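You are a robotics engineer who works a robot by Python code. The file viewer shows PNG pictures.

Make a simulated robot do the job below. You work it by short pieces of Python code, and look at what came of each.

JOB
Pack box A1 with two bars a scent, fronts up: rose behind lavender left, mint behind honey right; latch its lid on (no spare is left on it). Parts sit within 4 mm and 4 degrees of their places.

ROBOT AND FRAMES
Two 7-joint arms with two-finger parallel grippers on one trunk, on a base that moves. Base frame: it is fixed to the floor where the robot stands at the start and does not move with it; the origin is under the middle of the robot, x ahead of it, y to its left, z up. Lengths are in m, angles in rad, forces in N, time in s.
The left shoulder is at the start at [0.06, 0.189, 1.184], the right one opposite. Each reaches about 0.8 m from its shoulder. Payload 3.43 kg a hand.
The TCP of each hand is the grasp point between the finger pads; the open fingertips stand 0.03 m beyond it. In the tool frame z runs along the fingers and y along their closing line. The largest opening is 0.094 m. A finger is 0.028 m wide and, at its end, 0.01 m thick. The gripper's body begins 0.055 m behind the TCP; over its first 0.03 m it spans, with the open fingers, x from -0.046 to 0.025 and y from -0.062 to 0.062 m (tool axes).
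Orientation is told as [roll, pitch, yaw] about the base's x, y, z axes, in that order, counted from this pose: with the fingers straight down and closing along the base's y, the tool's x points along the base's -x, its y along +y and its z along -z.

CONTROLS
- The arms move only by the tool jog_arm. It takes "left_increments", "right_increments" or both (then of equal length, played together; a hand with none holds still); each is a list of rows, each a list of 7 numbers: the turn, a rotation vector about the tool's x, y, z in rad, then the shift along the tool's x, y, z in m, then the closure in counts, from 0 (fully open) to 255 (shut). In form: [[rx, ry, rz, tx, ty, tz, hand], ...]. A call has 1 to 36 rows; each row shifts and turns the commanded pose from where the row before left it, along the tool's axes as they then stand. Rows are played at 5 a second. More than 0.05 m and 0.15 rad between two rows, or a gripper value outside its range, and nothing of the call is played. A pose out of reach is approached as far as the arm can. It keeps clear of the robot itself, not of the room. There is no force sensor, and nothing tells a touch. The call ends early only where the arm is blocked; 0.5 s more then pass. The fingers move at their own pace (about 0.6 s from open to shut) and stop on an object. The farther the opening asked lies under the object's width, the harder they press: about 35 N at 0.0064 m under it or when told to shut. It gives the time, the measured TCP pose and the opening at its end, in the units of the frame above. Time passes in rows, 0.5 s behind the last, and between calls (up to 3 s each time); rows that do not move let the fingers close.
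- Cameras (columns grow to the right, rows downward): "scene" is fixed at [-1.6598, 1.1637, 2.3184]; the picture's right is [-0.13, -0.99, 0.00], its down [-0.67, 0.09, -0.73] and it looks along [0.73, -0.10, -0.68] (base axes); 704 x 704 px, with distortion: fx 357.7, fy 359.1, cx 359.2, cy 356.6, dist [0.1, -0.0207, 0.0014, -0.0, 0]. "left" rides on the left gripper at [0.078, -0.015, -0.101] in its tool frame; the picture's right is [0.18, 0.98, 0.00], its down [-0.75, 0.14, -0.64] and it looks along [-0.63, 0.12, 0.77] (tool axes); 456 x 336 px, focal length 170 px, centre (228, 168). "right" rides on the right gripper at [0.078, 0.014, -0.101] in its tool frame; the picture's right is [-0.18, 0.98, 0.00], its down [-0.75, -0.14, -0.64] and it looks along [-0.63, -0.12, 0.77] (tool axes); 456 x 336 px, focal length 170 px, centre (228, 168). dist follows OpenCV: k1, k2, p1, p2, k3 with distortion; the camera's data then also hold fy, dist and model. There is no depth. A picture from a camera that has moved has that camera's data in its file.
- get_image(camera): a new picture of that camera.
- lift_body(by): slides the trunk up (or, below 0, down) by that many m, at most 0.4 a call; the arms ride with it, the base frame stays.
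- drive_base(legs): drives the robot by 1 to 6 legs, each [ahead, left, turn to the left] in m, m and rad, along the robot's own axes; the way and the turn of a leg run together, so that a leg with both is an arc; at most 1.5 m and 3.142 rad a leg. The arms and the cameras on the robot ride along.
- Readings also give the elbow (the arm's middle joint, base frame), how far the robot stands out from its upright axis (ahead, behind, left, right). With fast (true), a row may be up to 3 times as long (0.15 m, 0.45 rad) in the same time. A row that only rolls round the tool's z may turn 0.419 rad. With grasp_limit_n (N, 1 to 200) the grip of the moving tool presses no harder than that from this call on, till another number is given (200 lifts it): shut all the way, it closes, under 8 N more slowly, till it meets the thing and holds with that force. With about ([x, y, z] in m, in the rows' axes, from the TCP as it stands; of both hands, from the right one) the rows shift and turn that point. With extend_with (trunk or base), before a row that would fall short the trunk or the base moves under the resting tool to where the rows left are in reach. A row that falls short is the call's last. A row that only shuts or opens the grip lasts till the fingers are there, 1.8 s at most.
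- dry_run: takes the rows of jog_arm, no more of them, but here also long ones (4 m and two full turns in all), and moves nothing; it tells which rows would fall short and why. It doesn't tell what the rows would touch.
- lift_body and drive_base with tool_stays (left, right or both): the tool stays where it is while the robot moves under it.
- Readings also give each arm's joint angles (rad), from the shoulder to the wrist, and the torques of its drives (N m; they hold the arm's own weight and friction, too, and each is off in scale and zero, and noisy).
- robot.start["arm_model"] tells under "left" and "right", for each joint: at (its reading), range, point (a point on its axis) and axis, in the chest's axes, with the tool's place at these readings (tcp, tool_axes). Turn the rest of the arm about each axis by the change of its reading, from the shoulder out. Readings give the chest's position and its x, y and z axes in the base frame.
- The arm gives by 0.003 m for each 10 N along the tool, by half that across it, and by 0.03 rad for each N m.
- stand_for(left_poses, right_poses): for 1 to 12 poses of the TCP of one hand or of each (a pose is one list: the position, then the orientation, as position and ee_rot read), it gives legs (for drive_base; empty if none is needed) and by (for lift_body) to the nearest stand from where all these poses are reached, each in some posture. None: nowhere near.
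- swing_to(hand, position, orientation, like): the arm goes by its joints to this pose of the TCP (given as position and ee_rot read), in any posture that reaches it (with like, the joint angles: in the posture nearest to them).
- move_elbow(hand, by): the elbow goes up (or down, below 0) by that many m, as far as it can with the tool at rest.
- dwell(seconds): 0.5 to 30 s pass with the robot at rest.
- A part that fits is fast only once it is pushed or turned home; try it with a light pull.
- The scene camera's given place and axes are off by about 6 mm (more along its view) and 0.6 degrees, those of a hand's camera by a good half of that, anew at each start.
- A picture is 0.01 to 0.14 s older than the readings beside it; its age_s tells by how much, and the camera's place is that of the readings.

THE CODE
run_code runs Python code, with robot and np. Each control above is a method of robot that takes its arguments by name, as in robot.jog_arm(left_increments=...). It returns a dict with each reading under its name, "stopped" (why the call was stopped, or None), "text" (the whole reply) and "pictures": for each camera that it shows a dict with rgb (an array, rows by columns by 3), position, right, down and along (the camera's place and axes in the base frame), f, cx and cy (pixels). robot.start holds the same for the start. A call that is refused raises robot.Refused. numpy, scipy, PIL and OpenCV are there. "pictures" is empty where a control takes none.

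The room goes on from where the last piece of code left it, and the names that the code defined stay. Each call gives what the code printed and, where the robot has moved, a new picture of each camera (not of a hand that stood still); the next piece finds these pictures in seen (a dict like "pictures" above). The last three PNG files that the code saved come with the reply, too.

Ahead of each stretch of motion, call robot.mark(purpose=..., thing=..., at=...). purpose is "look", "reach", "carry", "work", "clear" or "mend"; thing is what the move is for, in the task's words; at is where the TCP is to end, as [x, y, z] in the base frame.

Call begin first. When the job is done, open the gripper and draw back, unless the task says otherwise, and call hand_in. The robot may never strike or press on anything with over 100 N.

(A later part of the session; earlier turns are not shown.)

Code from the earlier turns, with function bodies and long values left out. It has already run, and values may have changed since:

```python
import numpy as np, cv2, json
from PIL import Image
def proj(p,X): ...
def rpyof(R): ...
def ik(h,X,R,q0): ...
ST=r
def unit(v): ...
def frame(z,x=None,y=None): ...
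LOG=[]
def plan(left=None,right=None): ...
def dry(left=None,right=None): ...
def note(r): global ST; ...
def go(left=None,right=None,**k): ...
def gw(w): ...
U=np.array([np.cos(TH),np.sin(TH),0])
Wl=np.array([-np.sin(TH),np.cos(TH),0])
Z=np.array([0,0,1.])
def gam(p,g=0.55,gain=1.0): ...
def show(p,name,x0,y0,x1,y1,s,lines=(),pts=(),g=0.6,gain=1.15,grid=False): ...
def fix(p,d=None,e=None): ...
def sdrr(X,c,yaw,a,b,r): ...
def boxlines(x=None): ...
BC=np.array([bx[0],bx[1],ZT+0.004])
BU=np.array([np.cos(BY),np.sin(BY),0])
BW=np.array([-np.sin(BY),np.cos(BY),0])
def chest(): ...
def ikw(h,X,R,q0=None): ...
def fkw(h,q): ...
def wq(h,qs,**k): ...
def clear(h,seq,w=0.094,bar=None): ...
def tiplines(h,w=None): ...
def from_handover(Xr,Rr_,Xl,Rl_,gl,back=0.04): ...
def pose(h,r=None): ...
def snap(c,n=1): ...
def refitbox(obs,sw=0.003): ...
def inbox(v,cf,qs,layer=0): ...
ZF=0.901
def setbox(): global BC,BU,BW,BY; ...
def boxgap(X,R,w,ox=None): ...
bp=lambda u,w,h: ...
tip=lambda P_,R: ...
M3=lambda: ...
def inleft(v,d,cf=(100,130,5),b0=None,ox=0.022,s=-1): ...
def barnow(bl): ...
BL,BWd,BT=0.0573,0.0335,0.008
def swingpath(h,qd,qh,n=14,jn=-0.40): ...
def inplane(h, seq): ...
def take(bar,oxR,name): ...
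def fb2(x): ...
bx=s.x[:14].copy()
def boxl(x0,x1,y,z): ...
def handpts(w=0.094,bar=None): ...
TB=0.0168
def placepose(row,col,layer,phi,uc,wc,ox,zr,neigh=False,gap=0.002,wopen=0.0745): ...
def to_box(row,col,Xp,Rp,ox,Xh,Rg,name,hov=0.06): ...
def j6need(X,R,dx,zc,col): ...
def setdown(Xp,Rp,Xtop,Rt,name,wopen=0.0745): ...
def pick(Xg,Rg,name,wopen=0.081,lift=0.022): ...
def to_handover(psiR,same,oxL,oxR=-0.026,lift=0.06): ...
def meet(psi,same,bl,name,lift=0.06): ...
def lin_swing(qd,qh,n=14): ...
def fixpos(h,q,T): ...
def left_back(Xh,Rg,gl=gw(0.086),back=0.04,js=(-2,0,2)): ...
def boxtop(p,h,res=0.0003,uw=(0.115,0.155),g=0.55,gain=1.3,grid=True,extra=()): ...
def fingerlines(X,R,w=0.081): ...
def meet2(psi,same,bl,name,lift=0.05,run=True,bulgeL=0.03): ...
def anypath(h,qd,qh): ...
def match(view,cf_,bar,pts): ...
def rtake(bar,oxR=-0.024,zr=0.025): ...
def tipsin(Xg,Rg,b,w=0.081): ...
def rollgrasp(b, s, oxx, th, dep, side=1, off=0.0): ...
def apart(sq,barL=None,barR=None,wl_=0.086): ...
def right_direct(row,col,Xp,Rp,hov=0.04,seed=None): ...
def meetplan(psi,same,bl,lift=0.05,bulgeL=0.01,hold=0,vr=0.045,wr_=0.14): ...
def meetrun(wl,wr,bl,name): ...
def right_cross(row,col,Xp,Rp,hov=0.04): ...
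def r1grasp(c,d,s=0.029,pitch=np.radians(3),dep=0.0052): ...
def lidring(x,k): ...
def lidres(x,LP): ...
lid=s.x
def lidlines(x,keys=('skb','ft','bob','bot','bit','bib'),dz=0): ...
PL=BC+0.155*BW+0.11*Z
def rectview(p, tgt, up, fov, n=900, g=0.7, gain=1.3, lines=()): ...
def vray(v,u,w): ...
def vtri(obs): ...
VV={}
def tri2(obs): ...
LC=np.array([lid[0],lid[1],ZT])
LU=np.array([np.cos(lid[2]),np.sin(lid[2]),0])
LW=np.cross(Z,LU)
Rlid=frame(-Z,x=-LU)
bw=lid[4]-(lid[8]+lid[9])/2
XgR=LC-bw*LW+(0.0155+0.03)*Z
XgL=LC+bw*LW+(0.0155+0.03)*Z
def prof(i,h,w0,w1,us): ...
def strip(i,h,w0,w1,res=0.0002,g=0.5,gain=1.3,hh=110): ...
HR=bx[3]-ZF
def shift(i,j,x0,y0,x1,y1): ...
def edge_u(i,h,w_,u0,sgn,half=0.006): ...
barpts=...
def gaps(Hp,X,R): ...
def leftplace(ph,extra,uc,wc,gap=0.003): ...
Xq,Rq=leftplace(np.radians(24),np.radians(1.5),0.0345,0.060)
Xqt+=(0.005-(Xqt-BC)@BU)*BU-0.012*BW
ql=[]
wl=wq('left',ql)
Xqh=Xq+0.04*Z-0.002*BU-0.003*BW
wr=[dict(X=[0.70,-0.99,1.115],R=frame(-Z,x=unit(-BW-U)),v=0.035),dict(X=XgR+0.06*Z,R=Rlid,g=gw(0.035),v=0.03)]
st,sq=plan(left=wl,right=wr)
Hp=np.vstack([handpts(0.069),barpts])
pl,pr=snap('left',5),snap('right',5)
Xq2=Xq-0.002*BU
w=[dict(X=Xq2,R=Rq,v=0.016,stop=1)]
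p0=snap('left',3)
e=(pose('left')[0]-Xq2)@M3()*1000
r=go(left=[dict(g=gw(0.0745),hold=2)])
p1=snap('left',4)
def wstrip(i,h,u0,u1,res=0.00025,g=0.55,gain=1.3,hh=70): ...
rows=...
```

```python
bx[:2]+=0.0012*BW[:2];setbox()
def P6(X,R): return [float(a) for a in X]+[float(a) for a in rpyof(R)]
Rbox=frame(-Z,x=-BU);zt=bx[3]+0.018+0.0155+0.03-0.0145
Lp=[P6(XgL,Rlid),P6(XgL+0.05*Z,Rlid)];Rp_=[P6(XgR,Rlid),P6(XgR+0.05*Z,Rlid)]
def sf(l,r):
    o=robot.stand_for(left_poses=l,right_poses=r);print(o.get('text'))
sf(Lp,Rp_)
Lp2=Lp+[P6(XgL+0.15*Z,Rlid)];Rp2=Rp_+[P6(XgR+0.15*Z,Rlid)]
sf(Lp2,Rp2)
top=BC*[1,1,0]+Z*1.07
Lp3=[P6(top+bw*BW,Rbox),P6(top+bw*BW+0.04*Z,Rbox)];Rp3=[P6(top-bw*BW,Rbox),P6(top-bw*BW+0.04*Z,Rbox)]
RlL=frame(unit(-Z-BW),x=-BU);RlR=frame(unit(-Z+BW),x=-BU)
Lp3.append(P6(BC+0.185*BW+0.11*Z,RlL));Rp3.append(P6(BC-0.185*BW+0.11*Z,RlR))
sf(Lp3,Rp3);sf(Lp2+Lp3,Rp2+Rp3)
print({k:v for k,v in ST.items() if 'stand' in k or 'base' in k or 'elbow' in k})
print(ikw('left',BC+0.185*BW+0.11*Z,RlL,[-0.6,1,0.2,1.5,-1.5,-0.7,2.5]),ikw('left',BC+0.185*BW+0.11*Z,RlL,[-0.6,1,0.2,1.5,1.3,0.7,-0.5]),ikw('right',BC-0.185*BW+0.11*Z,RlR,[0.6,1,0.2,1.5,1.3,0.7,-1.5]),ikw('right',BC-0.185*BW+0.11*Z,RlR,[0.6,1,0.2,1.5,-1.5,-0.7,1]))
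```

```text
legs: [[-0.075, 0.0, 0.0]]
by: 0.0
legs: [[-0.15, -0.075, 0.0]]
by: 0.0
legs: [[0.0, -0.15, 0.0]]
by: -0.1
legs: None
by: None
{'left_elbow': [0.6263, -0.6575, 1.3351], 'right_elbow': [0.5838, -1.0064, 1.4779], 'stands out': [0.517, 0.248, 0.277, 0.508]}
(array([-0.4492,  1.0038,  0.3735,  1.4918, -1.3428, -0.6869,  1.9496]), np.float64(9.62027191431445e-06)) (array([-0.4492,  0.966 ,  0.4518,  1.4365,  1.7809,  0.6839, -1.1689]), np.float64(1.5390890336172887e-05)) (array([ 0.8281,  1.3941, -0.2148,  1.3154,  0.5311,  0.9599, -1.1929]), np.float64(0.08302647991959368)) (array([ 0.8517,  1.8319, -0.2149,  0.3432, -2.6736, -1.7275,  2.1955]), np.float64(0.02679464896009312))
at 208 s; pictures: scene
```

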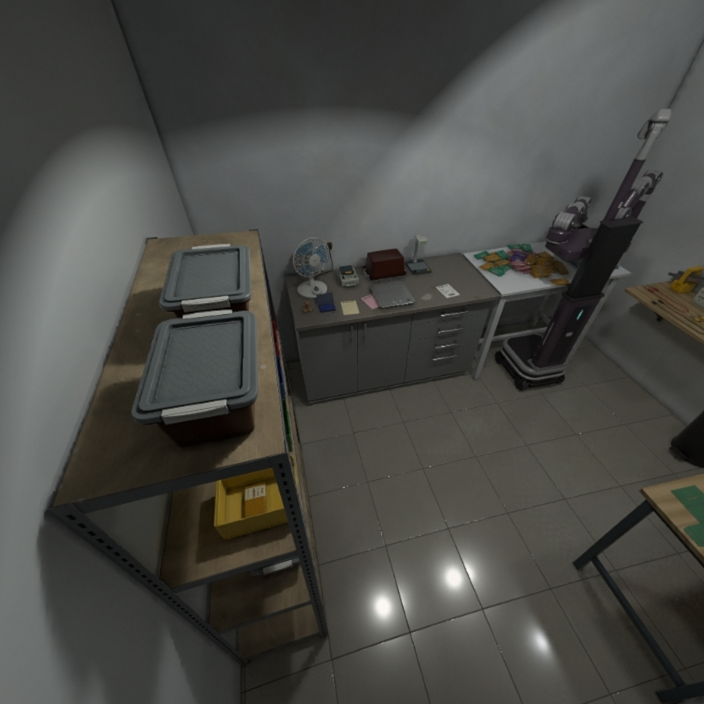

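```python
def ik_at(h,X,R,q0,db=(0,0),dz=0):
    c,A=chest();c=c+db[0]*U+db[1]*Wl+dz*Z
    return ik(h,A.T@(X-c),A.T@R,np.array(q0,float))
def latchR(s,th,ps):
    # s=+1 left latch; th: roll from vertical toward the box; ps: forward lean about the closing axis
    z0=-Z*np.cos(th)-s*BW*np.sin(th);z=z0*np.cos(ps)+BU*np.sin(ps);x=-BU*np.cos(ps)+z0*np.sin(ps)
    return frame(z,x=x)
for db,dz in(((0,0),0),((0,0),0.1),((0,-0.06),0),((-0.075,-0.06),0)):
  print('base',db,dz)
  for th in(45,55):
    for ps in(20,30,40,50):
        R=latchR(-1,np.radians(th),np.radians(ps));o=[]
        for w_,h_ in((0.155,0.09),(0.15,0.135)):
            X=BC-w_*BW+h_*Z-0.03*R[:,2]
            q,e=ik_at('right',X,R,[0.6,1,0.2,1.5,0.9,0.7,-1.5],db,dz);o.append((q.round(2).tolist(),round(float(e),3)))
        print(th,ps,o[0],o[1][0][5],o[1][1])
for uo in(0.04,0.06):
    sf([P6(XgL+uo*LU,Rlid),P6(XgL+uo*LU+0.05*Z,Rlid)],Rp_)
    sf([P6(XgL+uo*LU,Rlid)],Rp_)
```

```text
base (0, 0) 0
45 20 ([0.91, 1.4, -0.21, 1.4, 0.83, 0.96, -1.4], 0.05) 0.96 0.051
45 30 ([0.96, 1.41, -0.21, 1.45, 1.0, 0.96, -1.54], 0.039) 0.96 0.04
45 40 ([1.0, 1.42, -0.21, 1.53, 1.19, 0.96, -1.71], 0.034) 0.96 0.034
45 50 ([1.02, 1.42, -0.21, 1.62, 1.39, 0.96, -1.89], 0.036) 0.96 0.036
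55 20 ([0.93, 1.41, -0.21, 1.43, 0.9, 0.96, -1.39], 0.079) 0.96 0.081
55 30 ([0.96, 1.42, -0.21, 1.47, 1.05, 0.96, -1.5], 0.067) 0.96 0.069
55 40 ([0.99, 1.43, -0.21, 1.54, 1.21, 0.96, -1.62], 0.06) 0.96 0.061
55 50 ([1.02, 1.43, -0.21, 1.61, 1.38, 0.96, -1.75], 0.058) 0.96 0.059
base (0, 0) 0.1
45 20 ([0.92, 1.69, -0.21, 1.11, 0.83, 0.96, -1.4], 0.049) 0.96 0.046
45 30 ([0.96, 1.71, -0.21, 1.16, 1.0, 0.96, -1.55], 0.039) 0.96 0.036
45 40 ([1.0, 1.72, -0.21, 1.23, 1.19, 0.96, -1.71], 0.034) 0.96 0.031
45 50 ([1.02, 1.73, -0.21, 1.31, 1.39, 0.96, -1.89], 0.036) 0.96 0.035
55 20 ([0.93, 1.7, -0.21, 1.15, 0.89, 0.96, -1.4], 0.078) 0.96 0.076
55 30 ([0.96, 1.71, -0.21, 1.19, 1.04, 0.96, -1.5], 0.067) 0.96 0.065
55 40 ([1.0, 1.73, -0.21, 1.24, 1.21, 0.96, -1.62], 0.06) 0.96 0.058
55 50 ([1.02, 1.74, -0.21, 1.3, 1.38, 0.96, -1.74], 0.059) 0.96 0.057
base (0, -0.06) 0
45 20 ([0.85, 1.37, -0.21, 1.52, 0.9, 0.96, -1.45], 0.03) 0.96 0.032
45 30 ([0.9, 1.38, -0.21, 1.59, 1.08, 0.96, -1.63], 0.021) 0.96 0.023
45 40 ([0.94, 1.39, -0.21, 1.69, 1.3, 0.96, -1.84], 0.02) 0.96 0.021
45 50 ([0.95, 1.39, -0.21, 1.79, 1.51, 0.96, -2.04], 0.029) 0.96 0.029
55 20 ([0.86, 1.39, -0.21, 1.55, 0.96, 0.96, -1.45], 0.06) 0.96 0.062
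55 30 ([0.9, 1.39, -0.21, 1.61, 1.12, 0.96, -1.58], 0.05) 0.96 0.052
55 40 ([0.93, 1.4, -0.21, 1.69, 1.29, 0.96, -1.73], 0.046) 0.96 0.047
55 50 ([0.95, 1.4, -0.21, 1.77, 1.47, 0.96, -1.87], 0.05) 0.96 0.05
base (-0.075, -0.06) 0
45 20 ([0.74, 1.45, -0.21, 1.3, 0.93, 0.96, -1.28], 0.042) 0.96 0.043
45 30 ([0.78, 1.45, -0.21, 1.36, 1.1, 0.96, -1.43], 0.028) 0.96 0.028
45 40 ([0.81, 1.46, -0.21, 1.45, 1.32, 0.96, -1.63], 0.02) 0.96 0.021
45 50 ([0.82, 1.45, -0.19, 1.55, 1.55, 0.96, -1.85], 0.024) 0.96 0.023
55 20 ([0.75, 1.46, -0.21, 1.33, 1.01, 0.96, -1.29], 0.07) 0.96 0.071
55 30 ([0.78, 1.46, -0.21, 1.39, 1.16, 0.96, -1.4], 0.056) 0.96 0.056
55 40 ([0.81, 1.47, -0.21, 1.46, 1.34, 0.96, -1.54], 0.047) 0.96 0.047
55 50 ([0.82, 1.47, -0.21, 1.54, 1.53, 0.96, -1.69], 0.046) 0.96 0.045
legs: []
by: 0.0
legs: []
by: 0.0
legs: []
by: 0.0
legs: []
by: 0.0
at 208 s; pictures: scene
```

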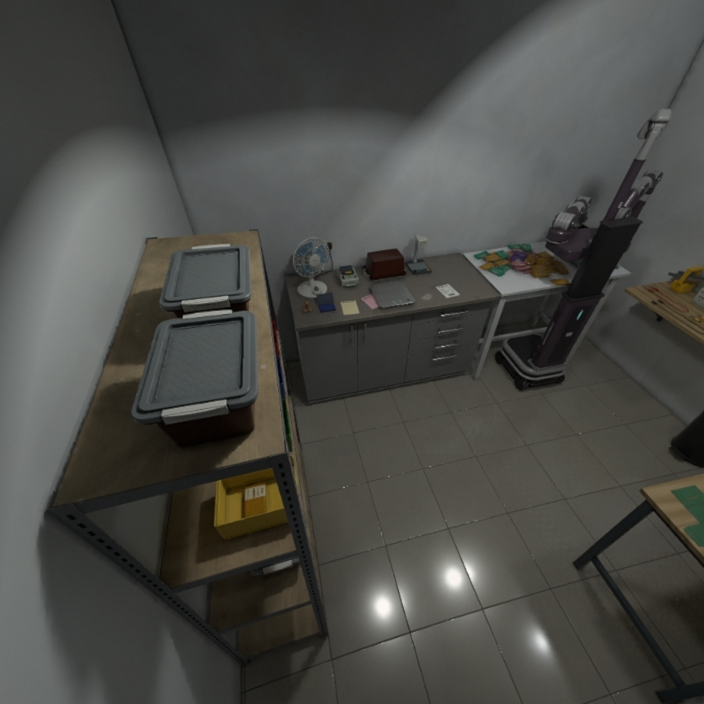

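```python
X,R=pose('left')
Rq2=frame(unit(-Z+0.3*BU-0.0*BW),x=-BW)
Xup=BC+0.0*BU+0.05*BW+(1.135-ZF)*Z
w=[dict(X=X-0.02*R[:,2]+0.01*Z,v=0.025),dict(X=X-0.06*R[:,2]+0.04*Z,v=0.04),dict(X=Xup,R=Rq,v=0.04)]
st,sq=plan(left=w);print([gaps(handpts(0.0745),X_,R_) for X_,R_,g in sq['left']])
r=dry(left=w);assert 'every row' in r['text']
robot.mark(purpose="clear",thing="rose bar",at=[float(a) for a in Xup])
r=go(left=w)
pl=snap('left',5)
show(fix(pl),'a.png',0,100,456,336,3,boxlines(),g=0.5,gain=1.3)
Image.fromarray(boxtop(fix(pl),BT+TB,res=0.00025,uw=(0.1,0.14))).save('b.png')
XgL=LC+bw*LW+0.045*LU+(0.0155+0.03)*Z
for Xe in([0.66,-0.777,1.09],[0.68,-0.775,1.11],[0.70,-0.77,1.13]):
    Xe=np.array(Xe);qe,e=ikw('left',Xe,Rlid,[-1.0,0.8,0.2,1.6,0,0.4,1.1]);print(Xe,qe.round(2));sf([P6(Xe,Rlid)],[P6(*pose('right'))])
    q0=np.array(ST['left_joint angles']);sq=[(*fkw('left',q)[:2],0) for q in lin_swing(q0,qe,12)]
    print(clear('left',sq)[:,1].round(3),[round(float(np.degrees(np.arccos(-R_[2,2])))) for X_,R_,g in sq])
print(sq[4][0],sq[8][0])
```

```text
[[8.2, 20.5, 41.2], [15.4, 23.6, 59.3], [26.3, 28.4, 88.4], [60.1, 35.9, 121.8], None, None, None]
rows [7]
every row is in reach
left rows 7 t 209.5 pos [ 0.8424 -0.8322  1.1355] err mm [ 0.5 -0.2  0.5] rot err [-0.002 -0.002  0.006] w 0.0741 q [-1.012, 1.251, -0.208, 1.033, 2.653, -0.988, -0.22]
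chest [0.377, -0.6168, 1.325] log 93
snap left 94
[ 0.66  -0.777  1.09 ] [-1.08  0.76  0.18  1.64  0.    0.56  1.05]
legs: []
by: -0.1
code125:16: RuntimeWarning: invalid value encountered in arccos
  print(clear('left',sq)[:,1].round(3),[round(float(np.degrees(np.arccos(-R_[2,2])))) for X_,R_,g in sq])
Traceback (most recent call last):
  File "code125", line 16, in <module>
    print(clear('left',sq)[:,1].round(3),[round(float(np.degrees(np.arccos(-R_[2,2])))) for X_,R_,g in sq])
                                          ~~~~~^^^^^^^^^^^^^^^^^^^^^^^^^^^^^^^^^^^^^^^^
ValueError: cannot convert float NaN to integer
at 209 s; pictures: scene, left, a.png, b.png
```

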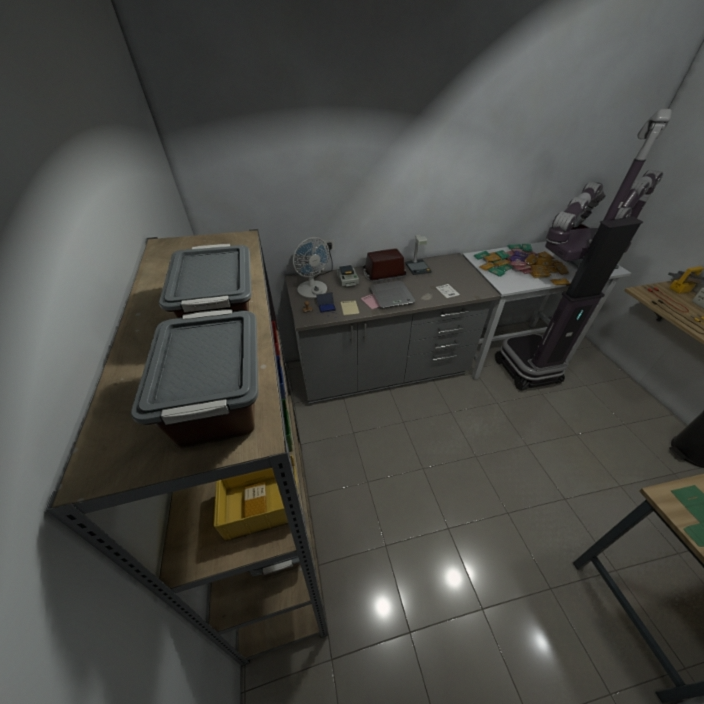

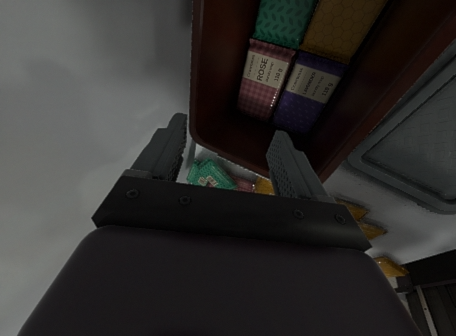

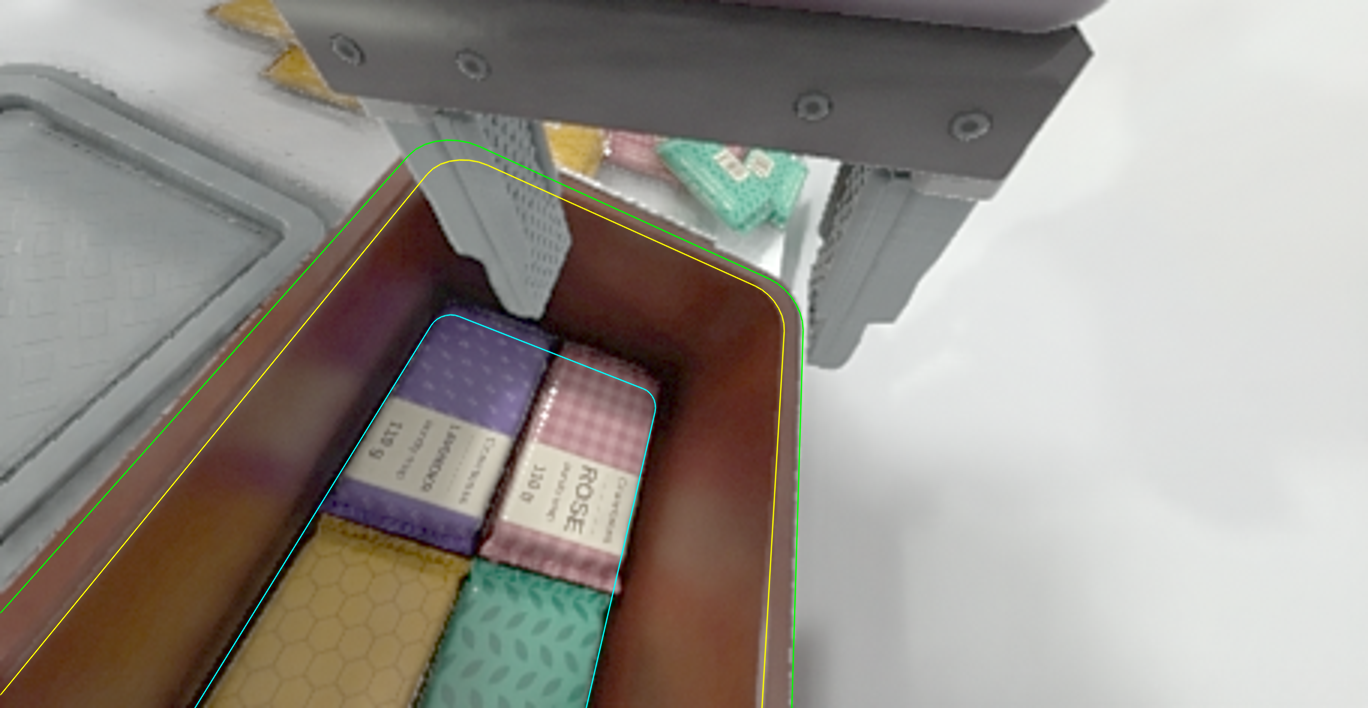

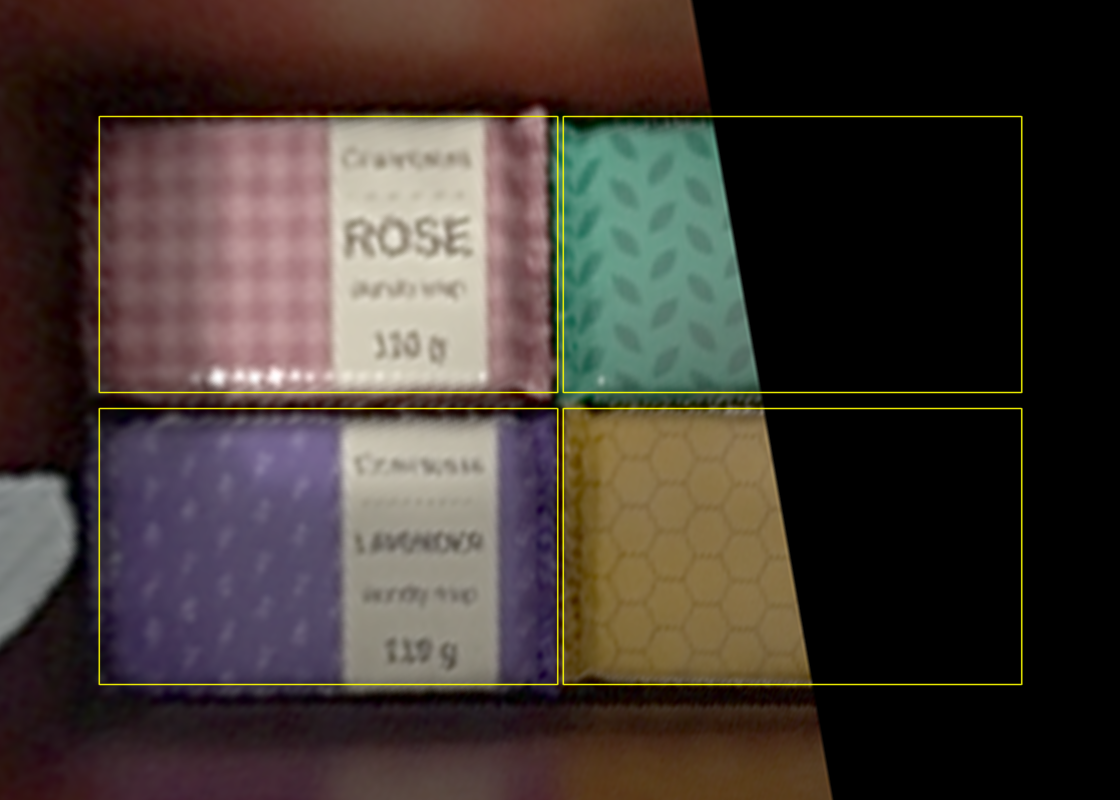

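```python
q0=np.array(ST['left_joint angles'])
for Xe in([0.68,-0.775,1.11],[0.70,-0.77,1.13],[0.70,-0.72,1.11],[0.66,-0.74,1.09],[0.65,-0.78,1.03],[0.635,-0.783,1.0]):
    Xe=np.array(Xe);qe,e=ikw('left',Xe,Rlid,[-1.0,0.8,0.2,1.6,0,0.4,1.1]);print(Xe,qe.round(2));print(robot.stand_for(left_poses=[P6(Xe,Rlid)])['text'].replace('\n',' '))
    sq=[(*fkw('left',q)[:2],0) for q in lin_swing(q0,qe,12)]
    print(clear('left',sq)[:,1].round(3),clear('left',sq)[:,2].max().round(3),[round(float(np.degrees(np.arccos(min(1,-R_[2,2]))))) for X_,R_,g in sq],sq[4][0].round(2),sq[8][0].round(2))
```

```text
[ 0.68  -0.775  1.11 ] [-1.04  0.75  0.15  1.61  0.    0.63  1.01]
legs: [] by: 0.0
[1.086 1.097 1.112 1.125 1.133 1.132 1.123 1.109 1.092 1.079 1.157 1.165] 0.562 [24, 35, 43, 50, 53, 53, 50, 44, 35, 25, 13, 0] [ 0.89 -0.9   1.2 ] [ 0.76 -0.91  1.15]
[ 0.7  -0.77  1.13] [-0.99  0.73  0.13  1.58  0.    0.7   0.97]
legs: [] by: 0.0
[1.086 1.1   1.118 1.133 1.144 1.145 1.138 1.125 1.11  1.097 1.092 1.1  ] 0.568 [24, 35, 44, 50, 54, 54, 51, 45, 36, 26, 13, 0] [ 0.89 -0.9   1.21] [ 0.77 -0.91  1.17]
[ 0.7  -0.72  1.11] [-0.92  0.67  0.19  1.73  0.    0.55  0.89]
legs: [] by: 0.0
[1.086 1.097 1.111 1.123 1.129 1.128 1.119 1.105 1.089 1.078 1.073 1.08 ] 0.575 [24, 35, 43, 49, 52, 52, 48, 43, 34, 24, 13, 0] [ 0.9  -0.87  1.19] [ 0.79 -0.86  1.15]
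[ 0.66 -0.74  1.09] [-1.02  0.68  0.23  1.76  0.    0.48  1.  ]
legs: [] by: 0.0
[1.086 1.094 1.105 1.114 1.118 1.114 1.103 1.088 1.072 1.06  1.152 1.15 ] 0.56 [24, 34, 43, 48, 51, 51, 47, 41, 33, 23, 12, 0] [ 0.88 -0.88  1.18] [ 0.75 -0.88  1.13]
[ 0.65 -0.78  1.03] [-1.1   0.89  0.23  1.58  0.    0.44  1.08]
legs: [] by: -0.1
[1.086 1.087 1.092 1.094 1.092 1.082 1.066 1.045 1.026 1.049 1.095 9.   ] 0.553 [24, 34, 42, 48, 50, 50, 47, 41, 33, 23, 12, 0] [ 0.88 -0.89  1.16] [ 0.74 -0.91  1.08]
[ 0.635 -0.783  1.   ] [-1.13  0.95  0.25  1.56  0.    0.38  1.11]
legs: [] by: 0.0
[1.086 1.084 1.084 1.083 1.077 1.064 1.045 1.022 1.001 1.081 9.    9.   ] 0.55 [24, 34, 42, 47, 50, 49, 46, 40, 32, 23, 12, 0] [ 0.87 -0.89  1.14] [ 0.73 -0.91  1.06]
at 209 s; pictures: scene
```

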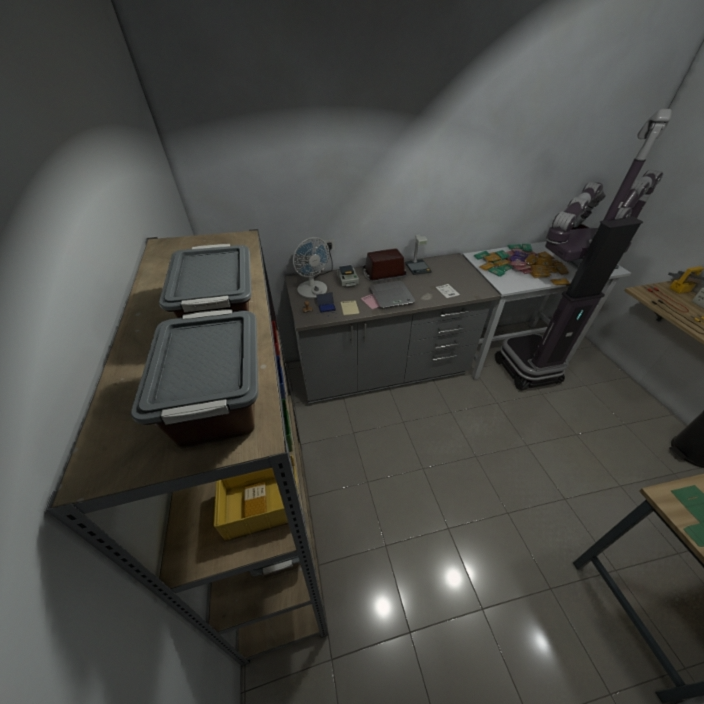

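```python
Xe=np.array([0.67,-0.74,1.105]);qe,e=ikw('left',Xe,Rlid,[-1.0,0.7,0.2,1.7,0,0.5,1.0])
sq=[(*fkw('left',q)[:2],0) for q in lin_swing(q0,qe,16)];print(clear('left',sq)[:,1].min(),clear('left',sq)[:,2].max())
robot.mark(purpose="reach",thing="lid",at=[float(a) for a in XgL])
r=robot.swing_to(hand='left',position=[float(a) for a in Xe],orientation=[float(a) for a in rpyof(Rlid)],like=[float(a) for a in qe]);note(r)
print(r['stopped'],ST['left_joint angles'],pose('left')[0],ST['chest position'],pose('right')[0])
XhL=XgL+0.05*Z
w=[dict(X=[0.648,-0.745,1.02],R=Rlid,g=gw(0.035),v=0.035),dict(X=XhL,v=0.03)]
r=dry(left=w)
r=dry(left=w+[dict(X=XgL)])
```

```text
1.0702003017477904 0.5633423491060948
None [-1.002, 0.738, 0.033, 1.85, 0.007, 0.518, 0.977] [ 0.6701 -0.7412  1.1056] [0.377, -0.6163, 1.3212] [ 0.6011 -1.0359  1.0019]
rows [6]
left hand would fall short: row 3, 4, 5, 6 (row 3: the arm would meet the robot's body; short by 0.024 m and 0.0 rad; another posture of the arm reaches the last pose; with extend_with the robot looks for a place from which the rows are in reach)
rows [8]
left hand would fall short: row 3, 4, 5, 6, 7, 8 (row 3: the arm would meet the robot's body; short by 0.014 m and 0.0 rad; another posture of the arm reaches the last pose; with extend_with the robot looks for a place from which the rows are in reach)
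at 213 s; pictures: scene, left
```

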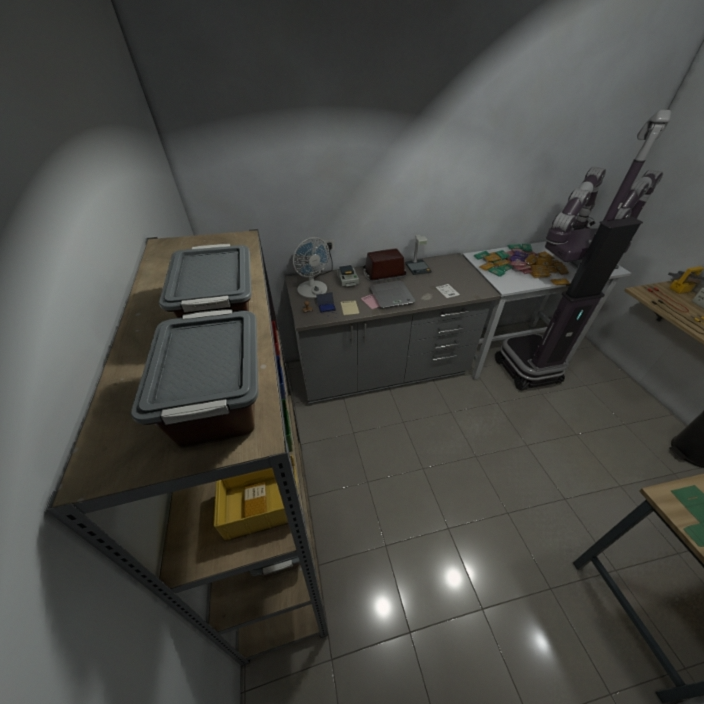

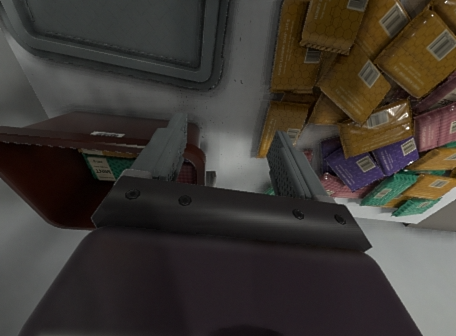

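```python
pl=snap('left',6)
XhL=XgL+0.042*Z
for mid in([0.668,-0.735,0.99],[0.672,-0.72,0.985]):
    w=[dict(X=mid,R=Rlid,g=gw(0.035),v=0.035,b=0.01),dict(X=XhL,v=0.025)]
    r=dry(left=w)
    if 'every row' in r['text']:break
r=dry(left=w+[dict(X=XgL)])
i=len(LOG)-1
a,_=rectview(fix(pl),BC-0.092*BU+0.085*Z,Z,0.45,700,g=0.8);b,VV[i]=rectview(fix(pl),PL,Z,0.4,700,g=0.7)
Image.fromarray(np.hstack([a,b])).save('a.png')
show(fix(pl),'b.png',200,160,456,336,5,lidlines(lid,('ft','bot','bit'))+boxlines()[:1],g=0.7,gain=1.3)
```

```text
snap left 95
rows [8]
every row is in reach
rows [9]
every row is in reach
at 213 s; pictures: scene, a.png, b.png
```

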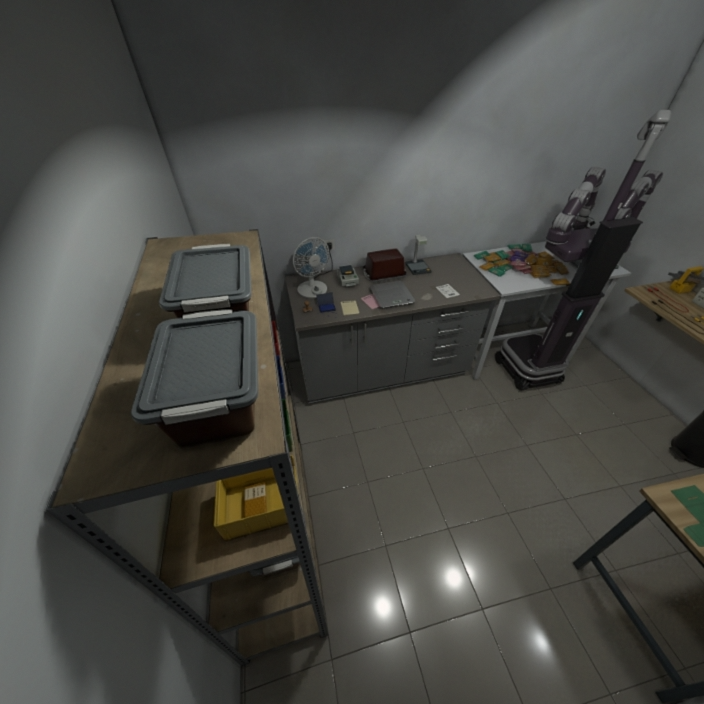

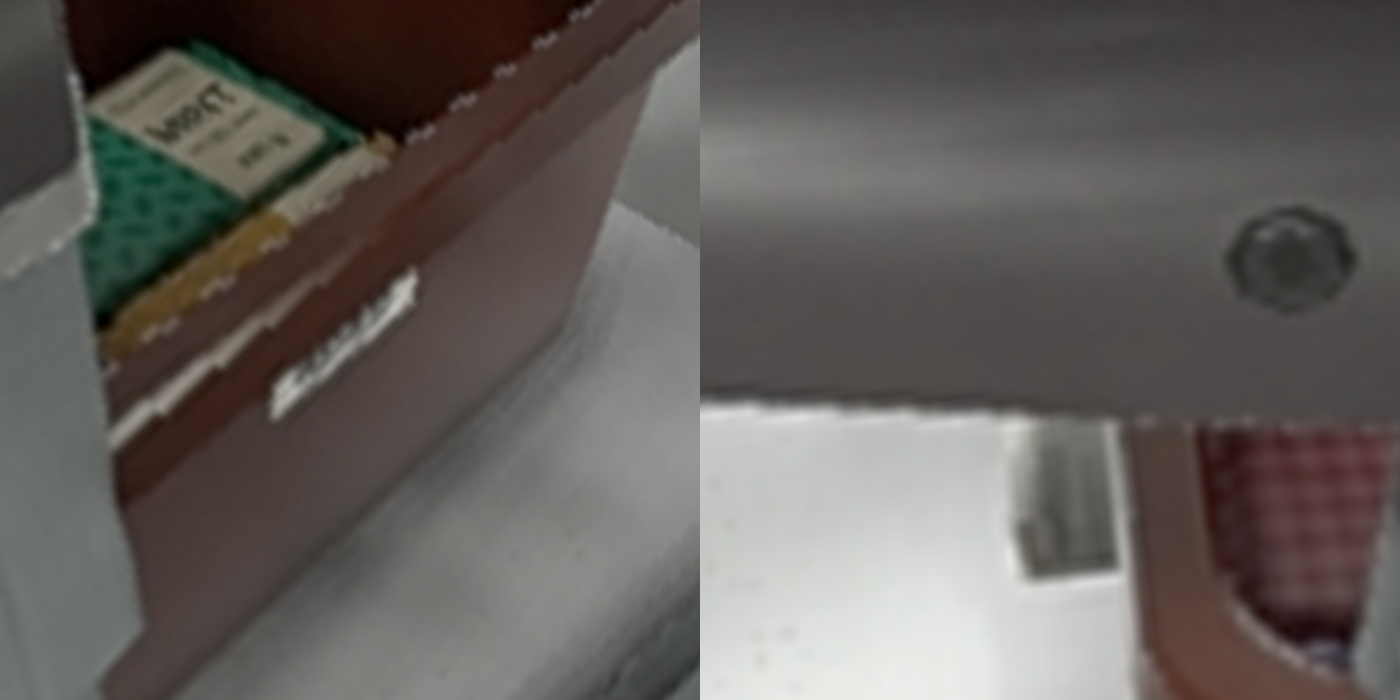

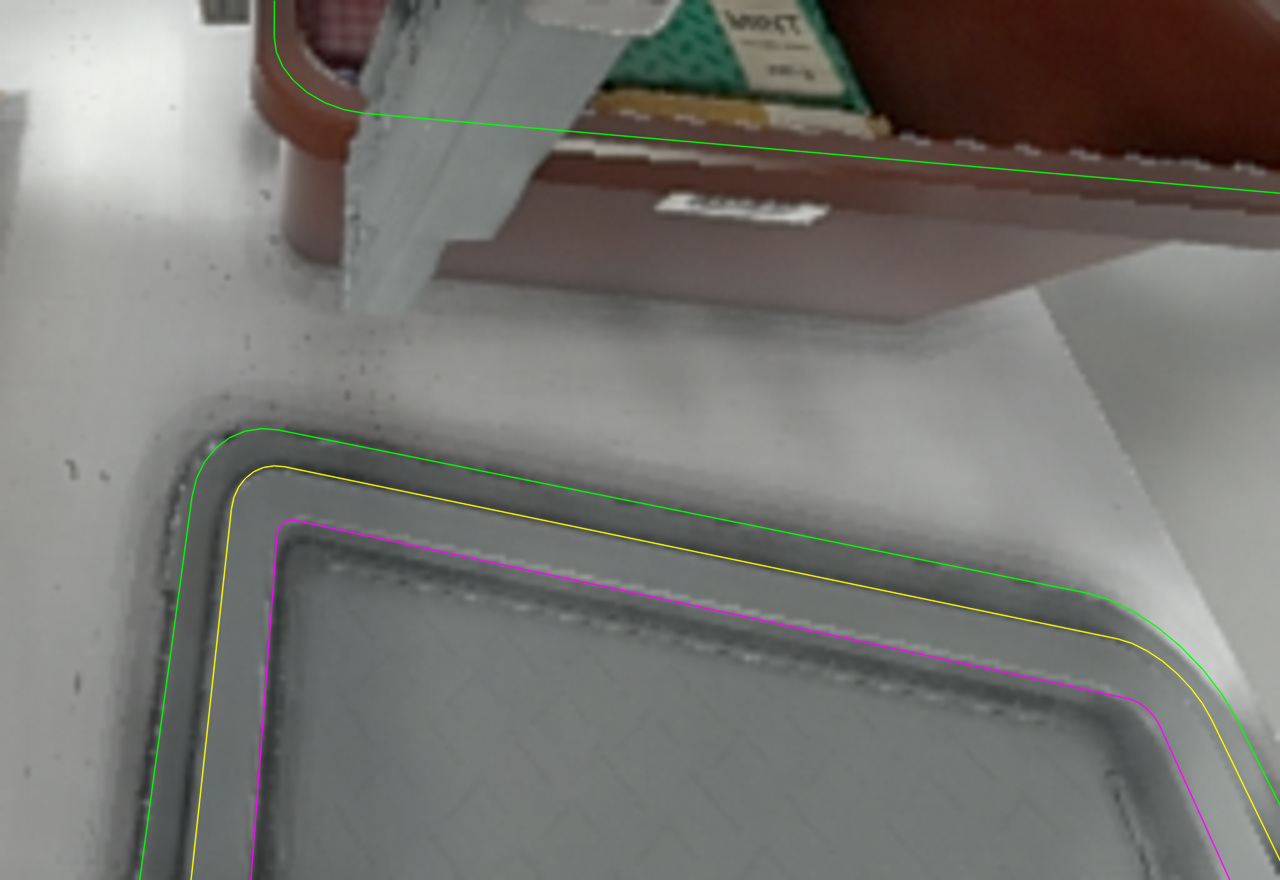

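```python
st,sq=plan(left=w)
Hp=handpts(0.06);print([round(float(min(np.hypot(max(sdrr(q,bx[:2],bx[2],0.106,0.144,0.022),0),max(q[2]-1.037,0)) for q in Hp@R_.T+X_)),3) for X_,R_,g in sq['left']])
robot.mark(purpose="reach",thing="lid",at=[float(a) for a in XgL])
r=go(left=w)
pl=snap('left',6);iL=len(LOG)-1
a,_=rectview(fix(pl),BC-0.092*BU+0.085*Z,Z,0.45,700,g=0.8);Image.fromarray(a).save('a.png')
show(fix(pl),'b.png',140,140,400,336,5,lidlines(lid,('ft','bob','bot','bit','bib')),g=0.7,gain=1.3)
show(fix(LOG[91]),'c.png',100,140,360,336,5,lidlines(lid,('ft','bob','bot','bit','bib')),g=0.7,gain=1.3)
```

```text
[0.047, 0.039, 0.039, 0.033, 0.025, 0.036, 0.05, 0.056]
left rows 8 t 214.8 pos [ 0.6254 -0.7827  0.9863] err mm [0.2 0.7 1.8] rot err [-0.004 -0.005 -0.003] w 0.0348 q [-1.152, 1.028, 0.124, 1.66, -0.007, 0.321, 1.136]
chest [0.3769, -0.6165, 1.3212] log 95
snap left 96
at 215 s; pictures: scene, left, a.png, b.png, c.png
```

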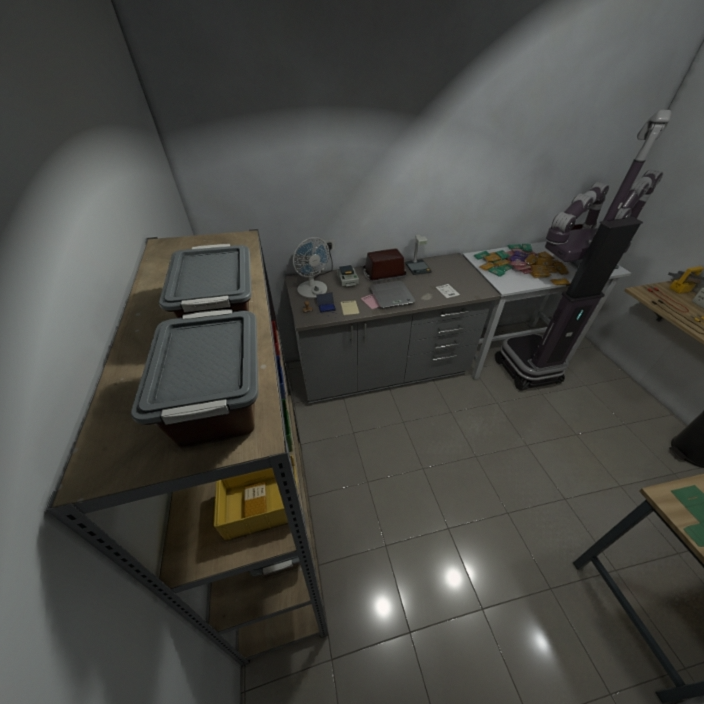

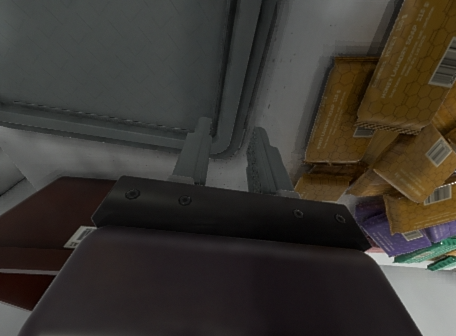

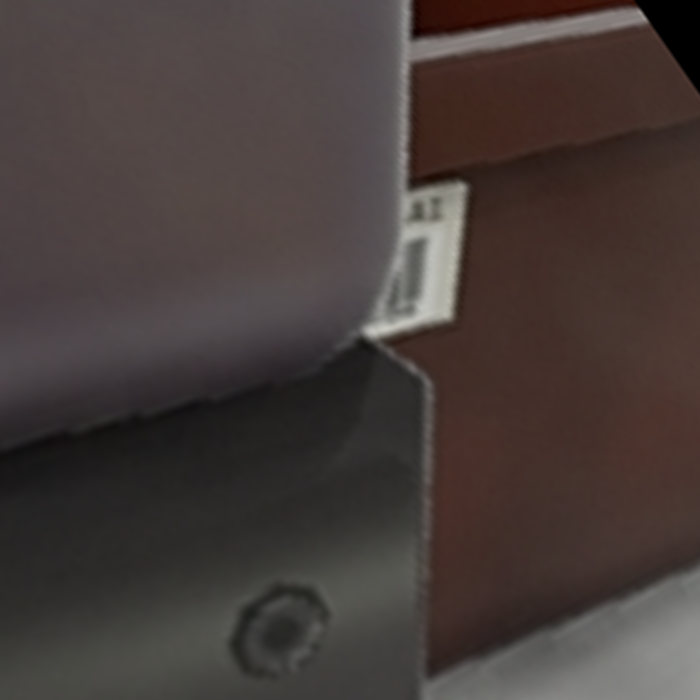

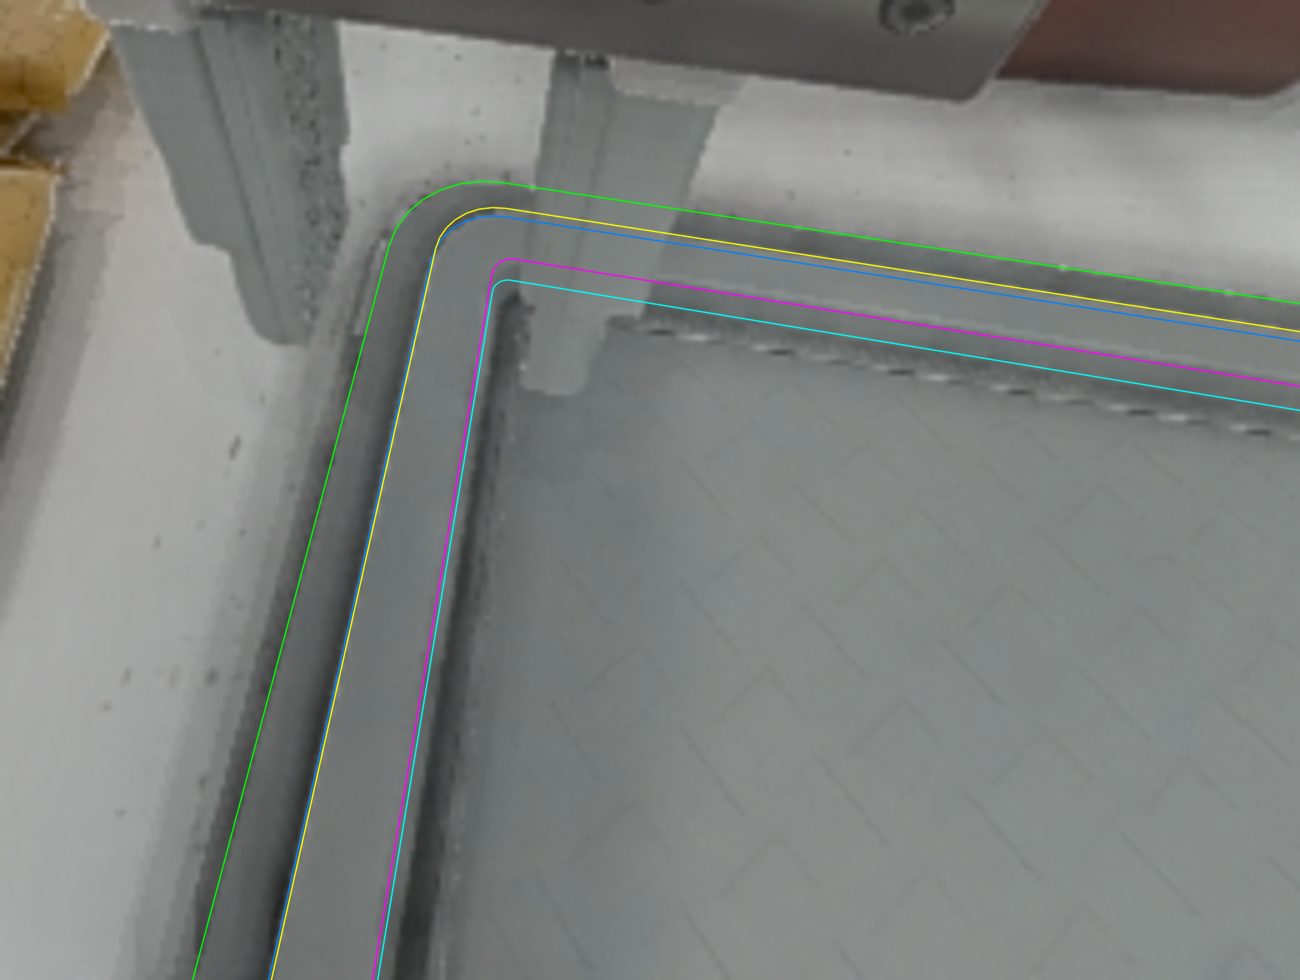

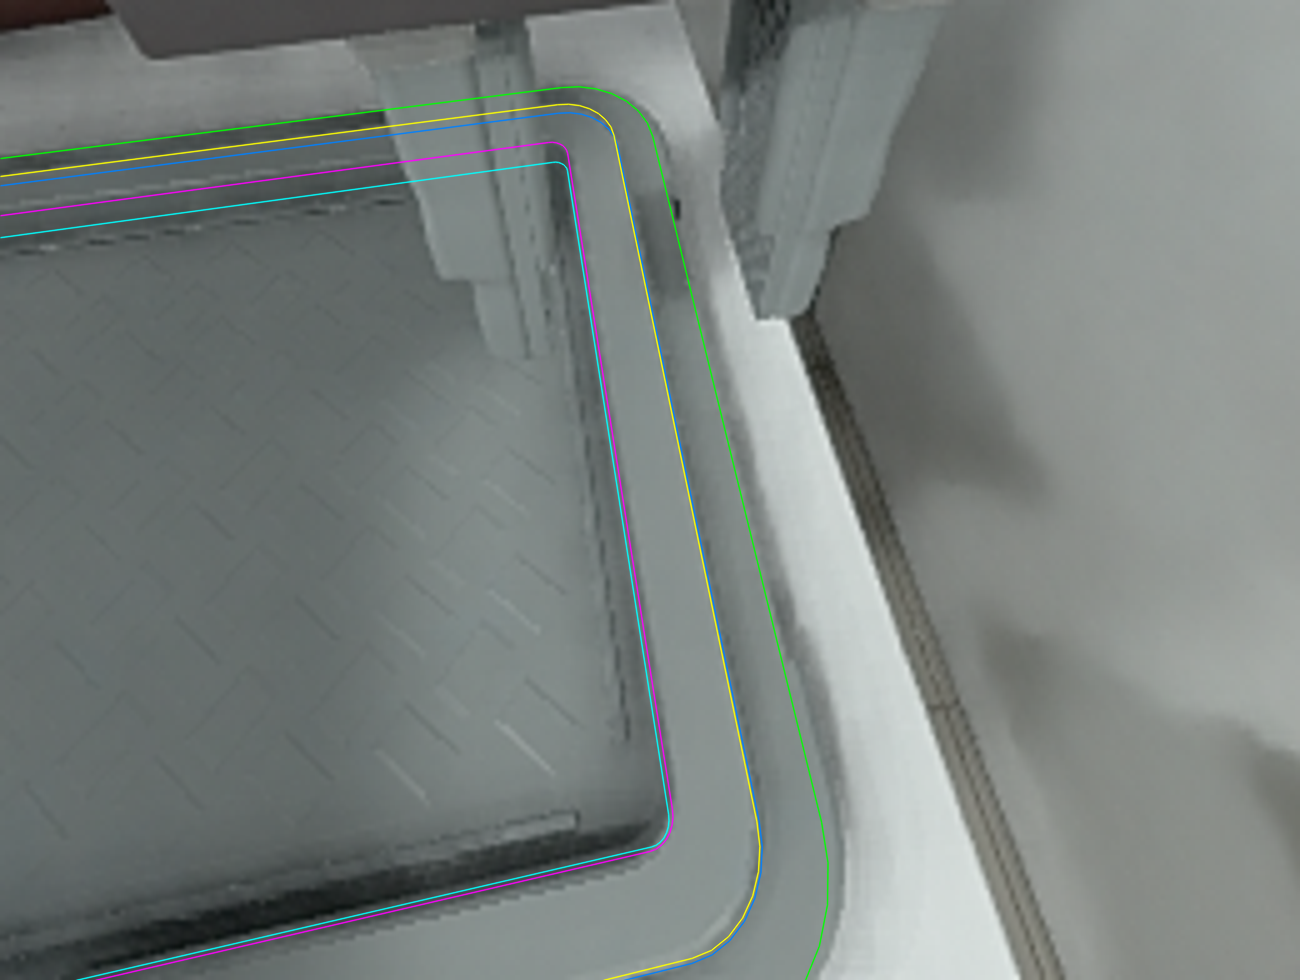

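```python
XgL=LC+(bw+0.0003)*LW+0.045*LU+(0.0142+0.03)*Z;XgR=LC-(bw+0.0003)*LW+(0.0142+0.03)*Z
wl=[dict(X=XgL+0.015*Z,R=Rlid,g=gw(0.027),T=3),dict(X=XgL,v=0.008,stop=1),dict(hold=1),dict(g=255,hold=1)]
wr=[dict(X=XgR+0.015*Z,R=Rlid,g=gw(0.027),T=3),dict(X=XgR,v=0.008,stop=1),dict(hold=1),dict(g=255,hold=1)]
st,sq=plan(left=wl,right=wr);print([round(float(a[0][2]),4) for a in sq['left']],[round(float(a[0][2]),4) for a in sq['right']],[a[2] for a in sq['left']],[a[2] for a in sq['right']])
r=dry(left=wl,right=wr);assert 'every row' in r['text']
robot.mark(purpose="reach",thing="lid",at=[float(a) for a in XgR])
r=go(left=wl,right=wr,grasp_limit_n=200)
pl,pr=snap('left',4),snap('right',4)
print(pose('left')[0]-XgL,pose('right')[0]-XgR)
show(fix(pl),'a.png',140,140,330,290,7,lidlines(lid,('ft','bot','bit')),g=0.7,gain=1.3)
show(fix(pr),'b.png',130,140,320,290,7,lidlines(lid,('ft','bot','bit')),g=0.7,gain=1.3)
```

```text
[0.9833, 0.9755, 0.9663, 0.9575, 0.9497, 0.9433, 0.9412, 0.9412, 0.9412] [0.998, 0.9859, 0.9718, 0.9589, 0.9497, 0.9433, 0.9412, 0.9412, 0.9412] [np.float64(161.957366255144), np.float64(167.7733333333333), np.float64(174.51999999999998), np.float64(180.12592592592588), np.float64(181.99999999999997), np.float64(181.99999999999997), np.float64(181.99999999999997), 182, 255] [np.float64(161.957366255144), np.float64(167.7733333333333), np.float64(174.51999999999998), np.float64(180.12592592592588), np.float64(181.99999999999997), np.float64(181.99999999999997), np.float64(181.99999999999997), 182, 255]
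rows [9, 9]
every row is in reach
left rows 9 t 217.2 pos [ 0.6264 -0.7839  0.942 ] err mm [ 1.2 -0.8  0.8] rot err [ 0.006  0.003 -0.   ] w 0.0145 q [-1.152, 1.154, 0.005, 1.674, -0.002, 0.312, 1.127]
right rows 9 t 217.2 pos [ 0.6009 -1.0378  0.9412] err mm [-0.7 -1.8  0. ] rot err [-0.002 -0.001  0.003] w 0.0142 q [1.134, 0.56, 0.887, 1.698, 0.028, -0.009, -1.143]
chest [0.3758, -0.6169, 1.2979] log 96
snap left 97
snap right 98
[ 0.0012 -0.0004  0.0001] [ 0.0001 -0.0011 -0.0003]
at 217 s; pictures: scene, right, left, a.png, b.png
```

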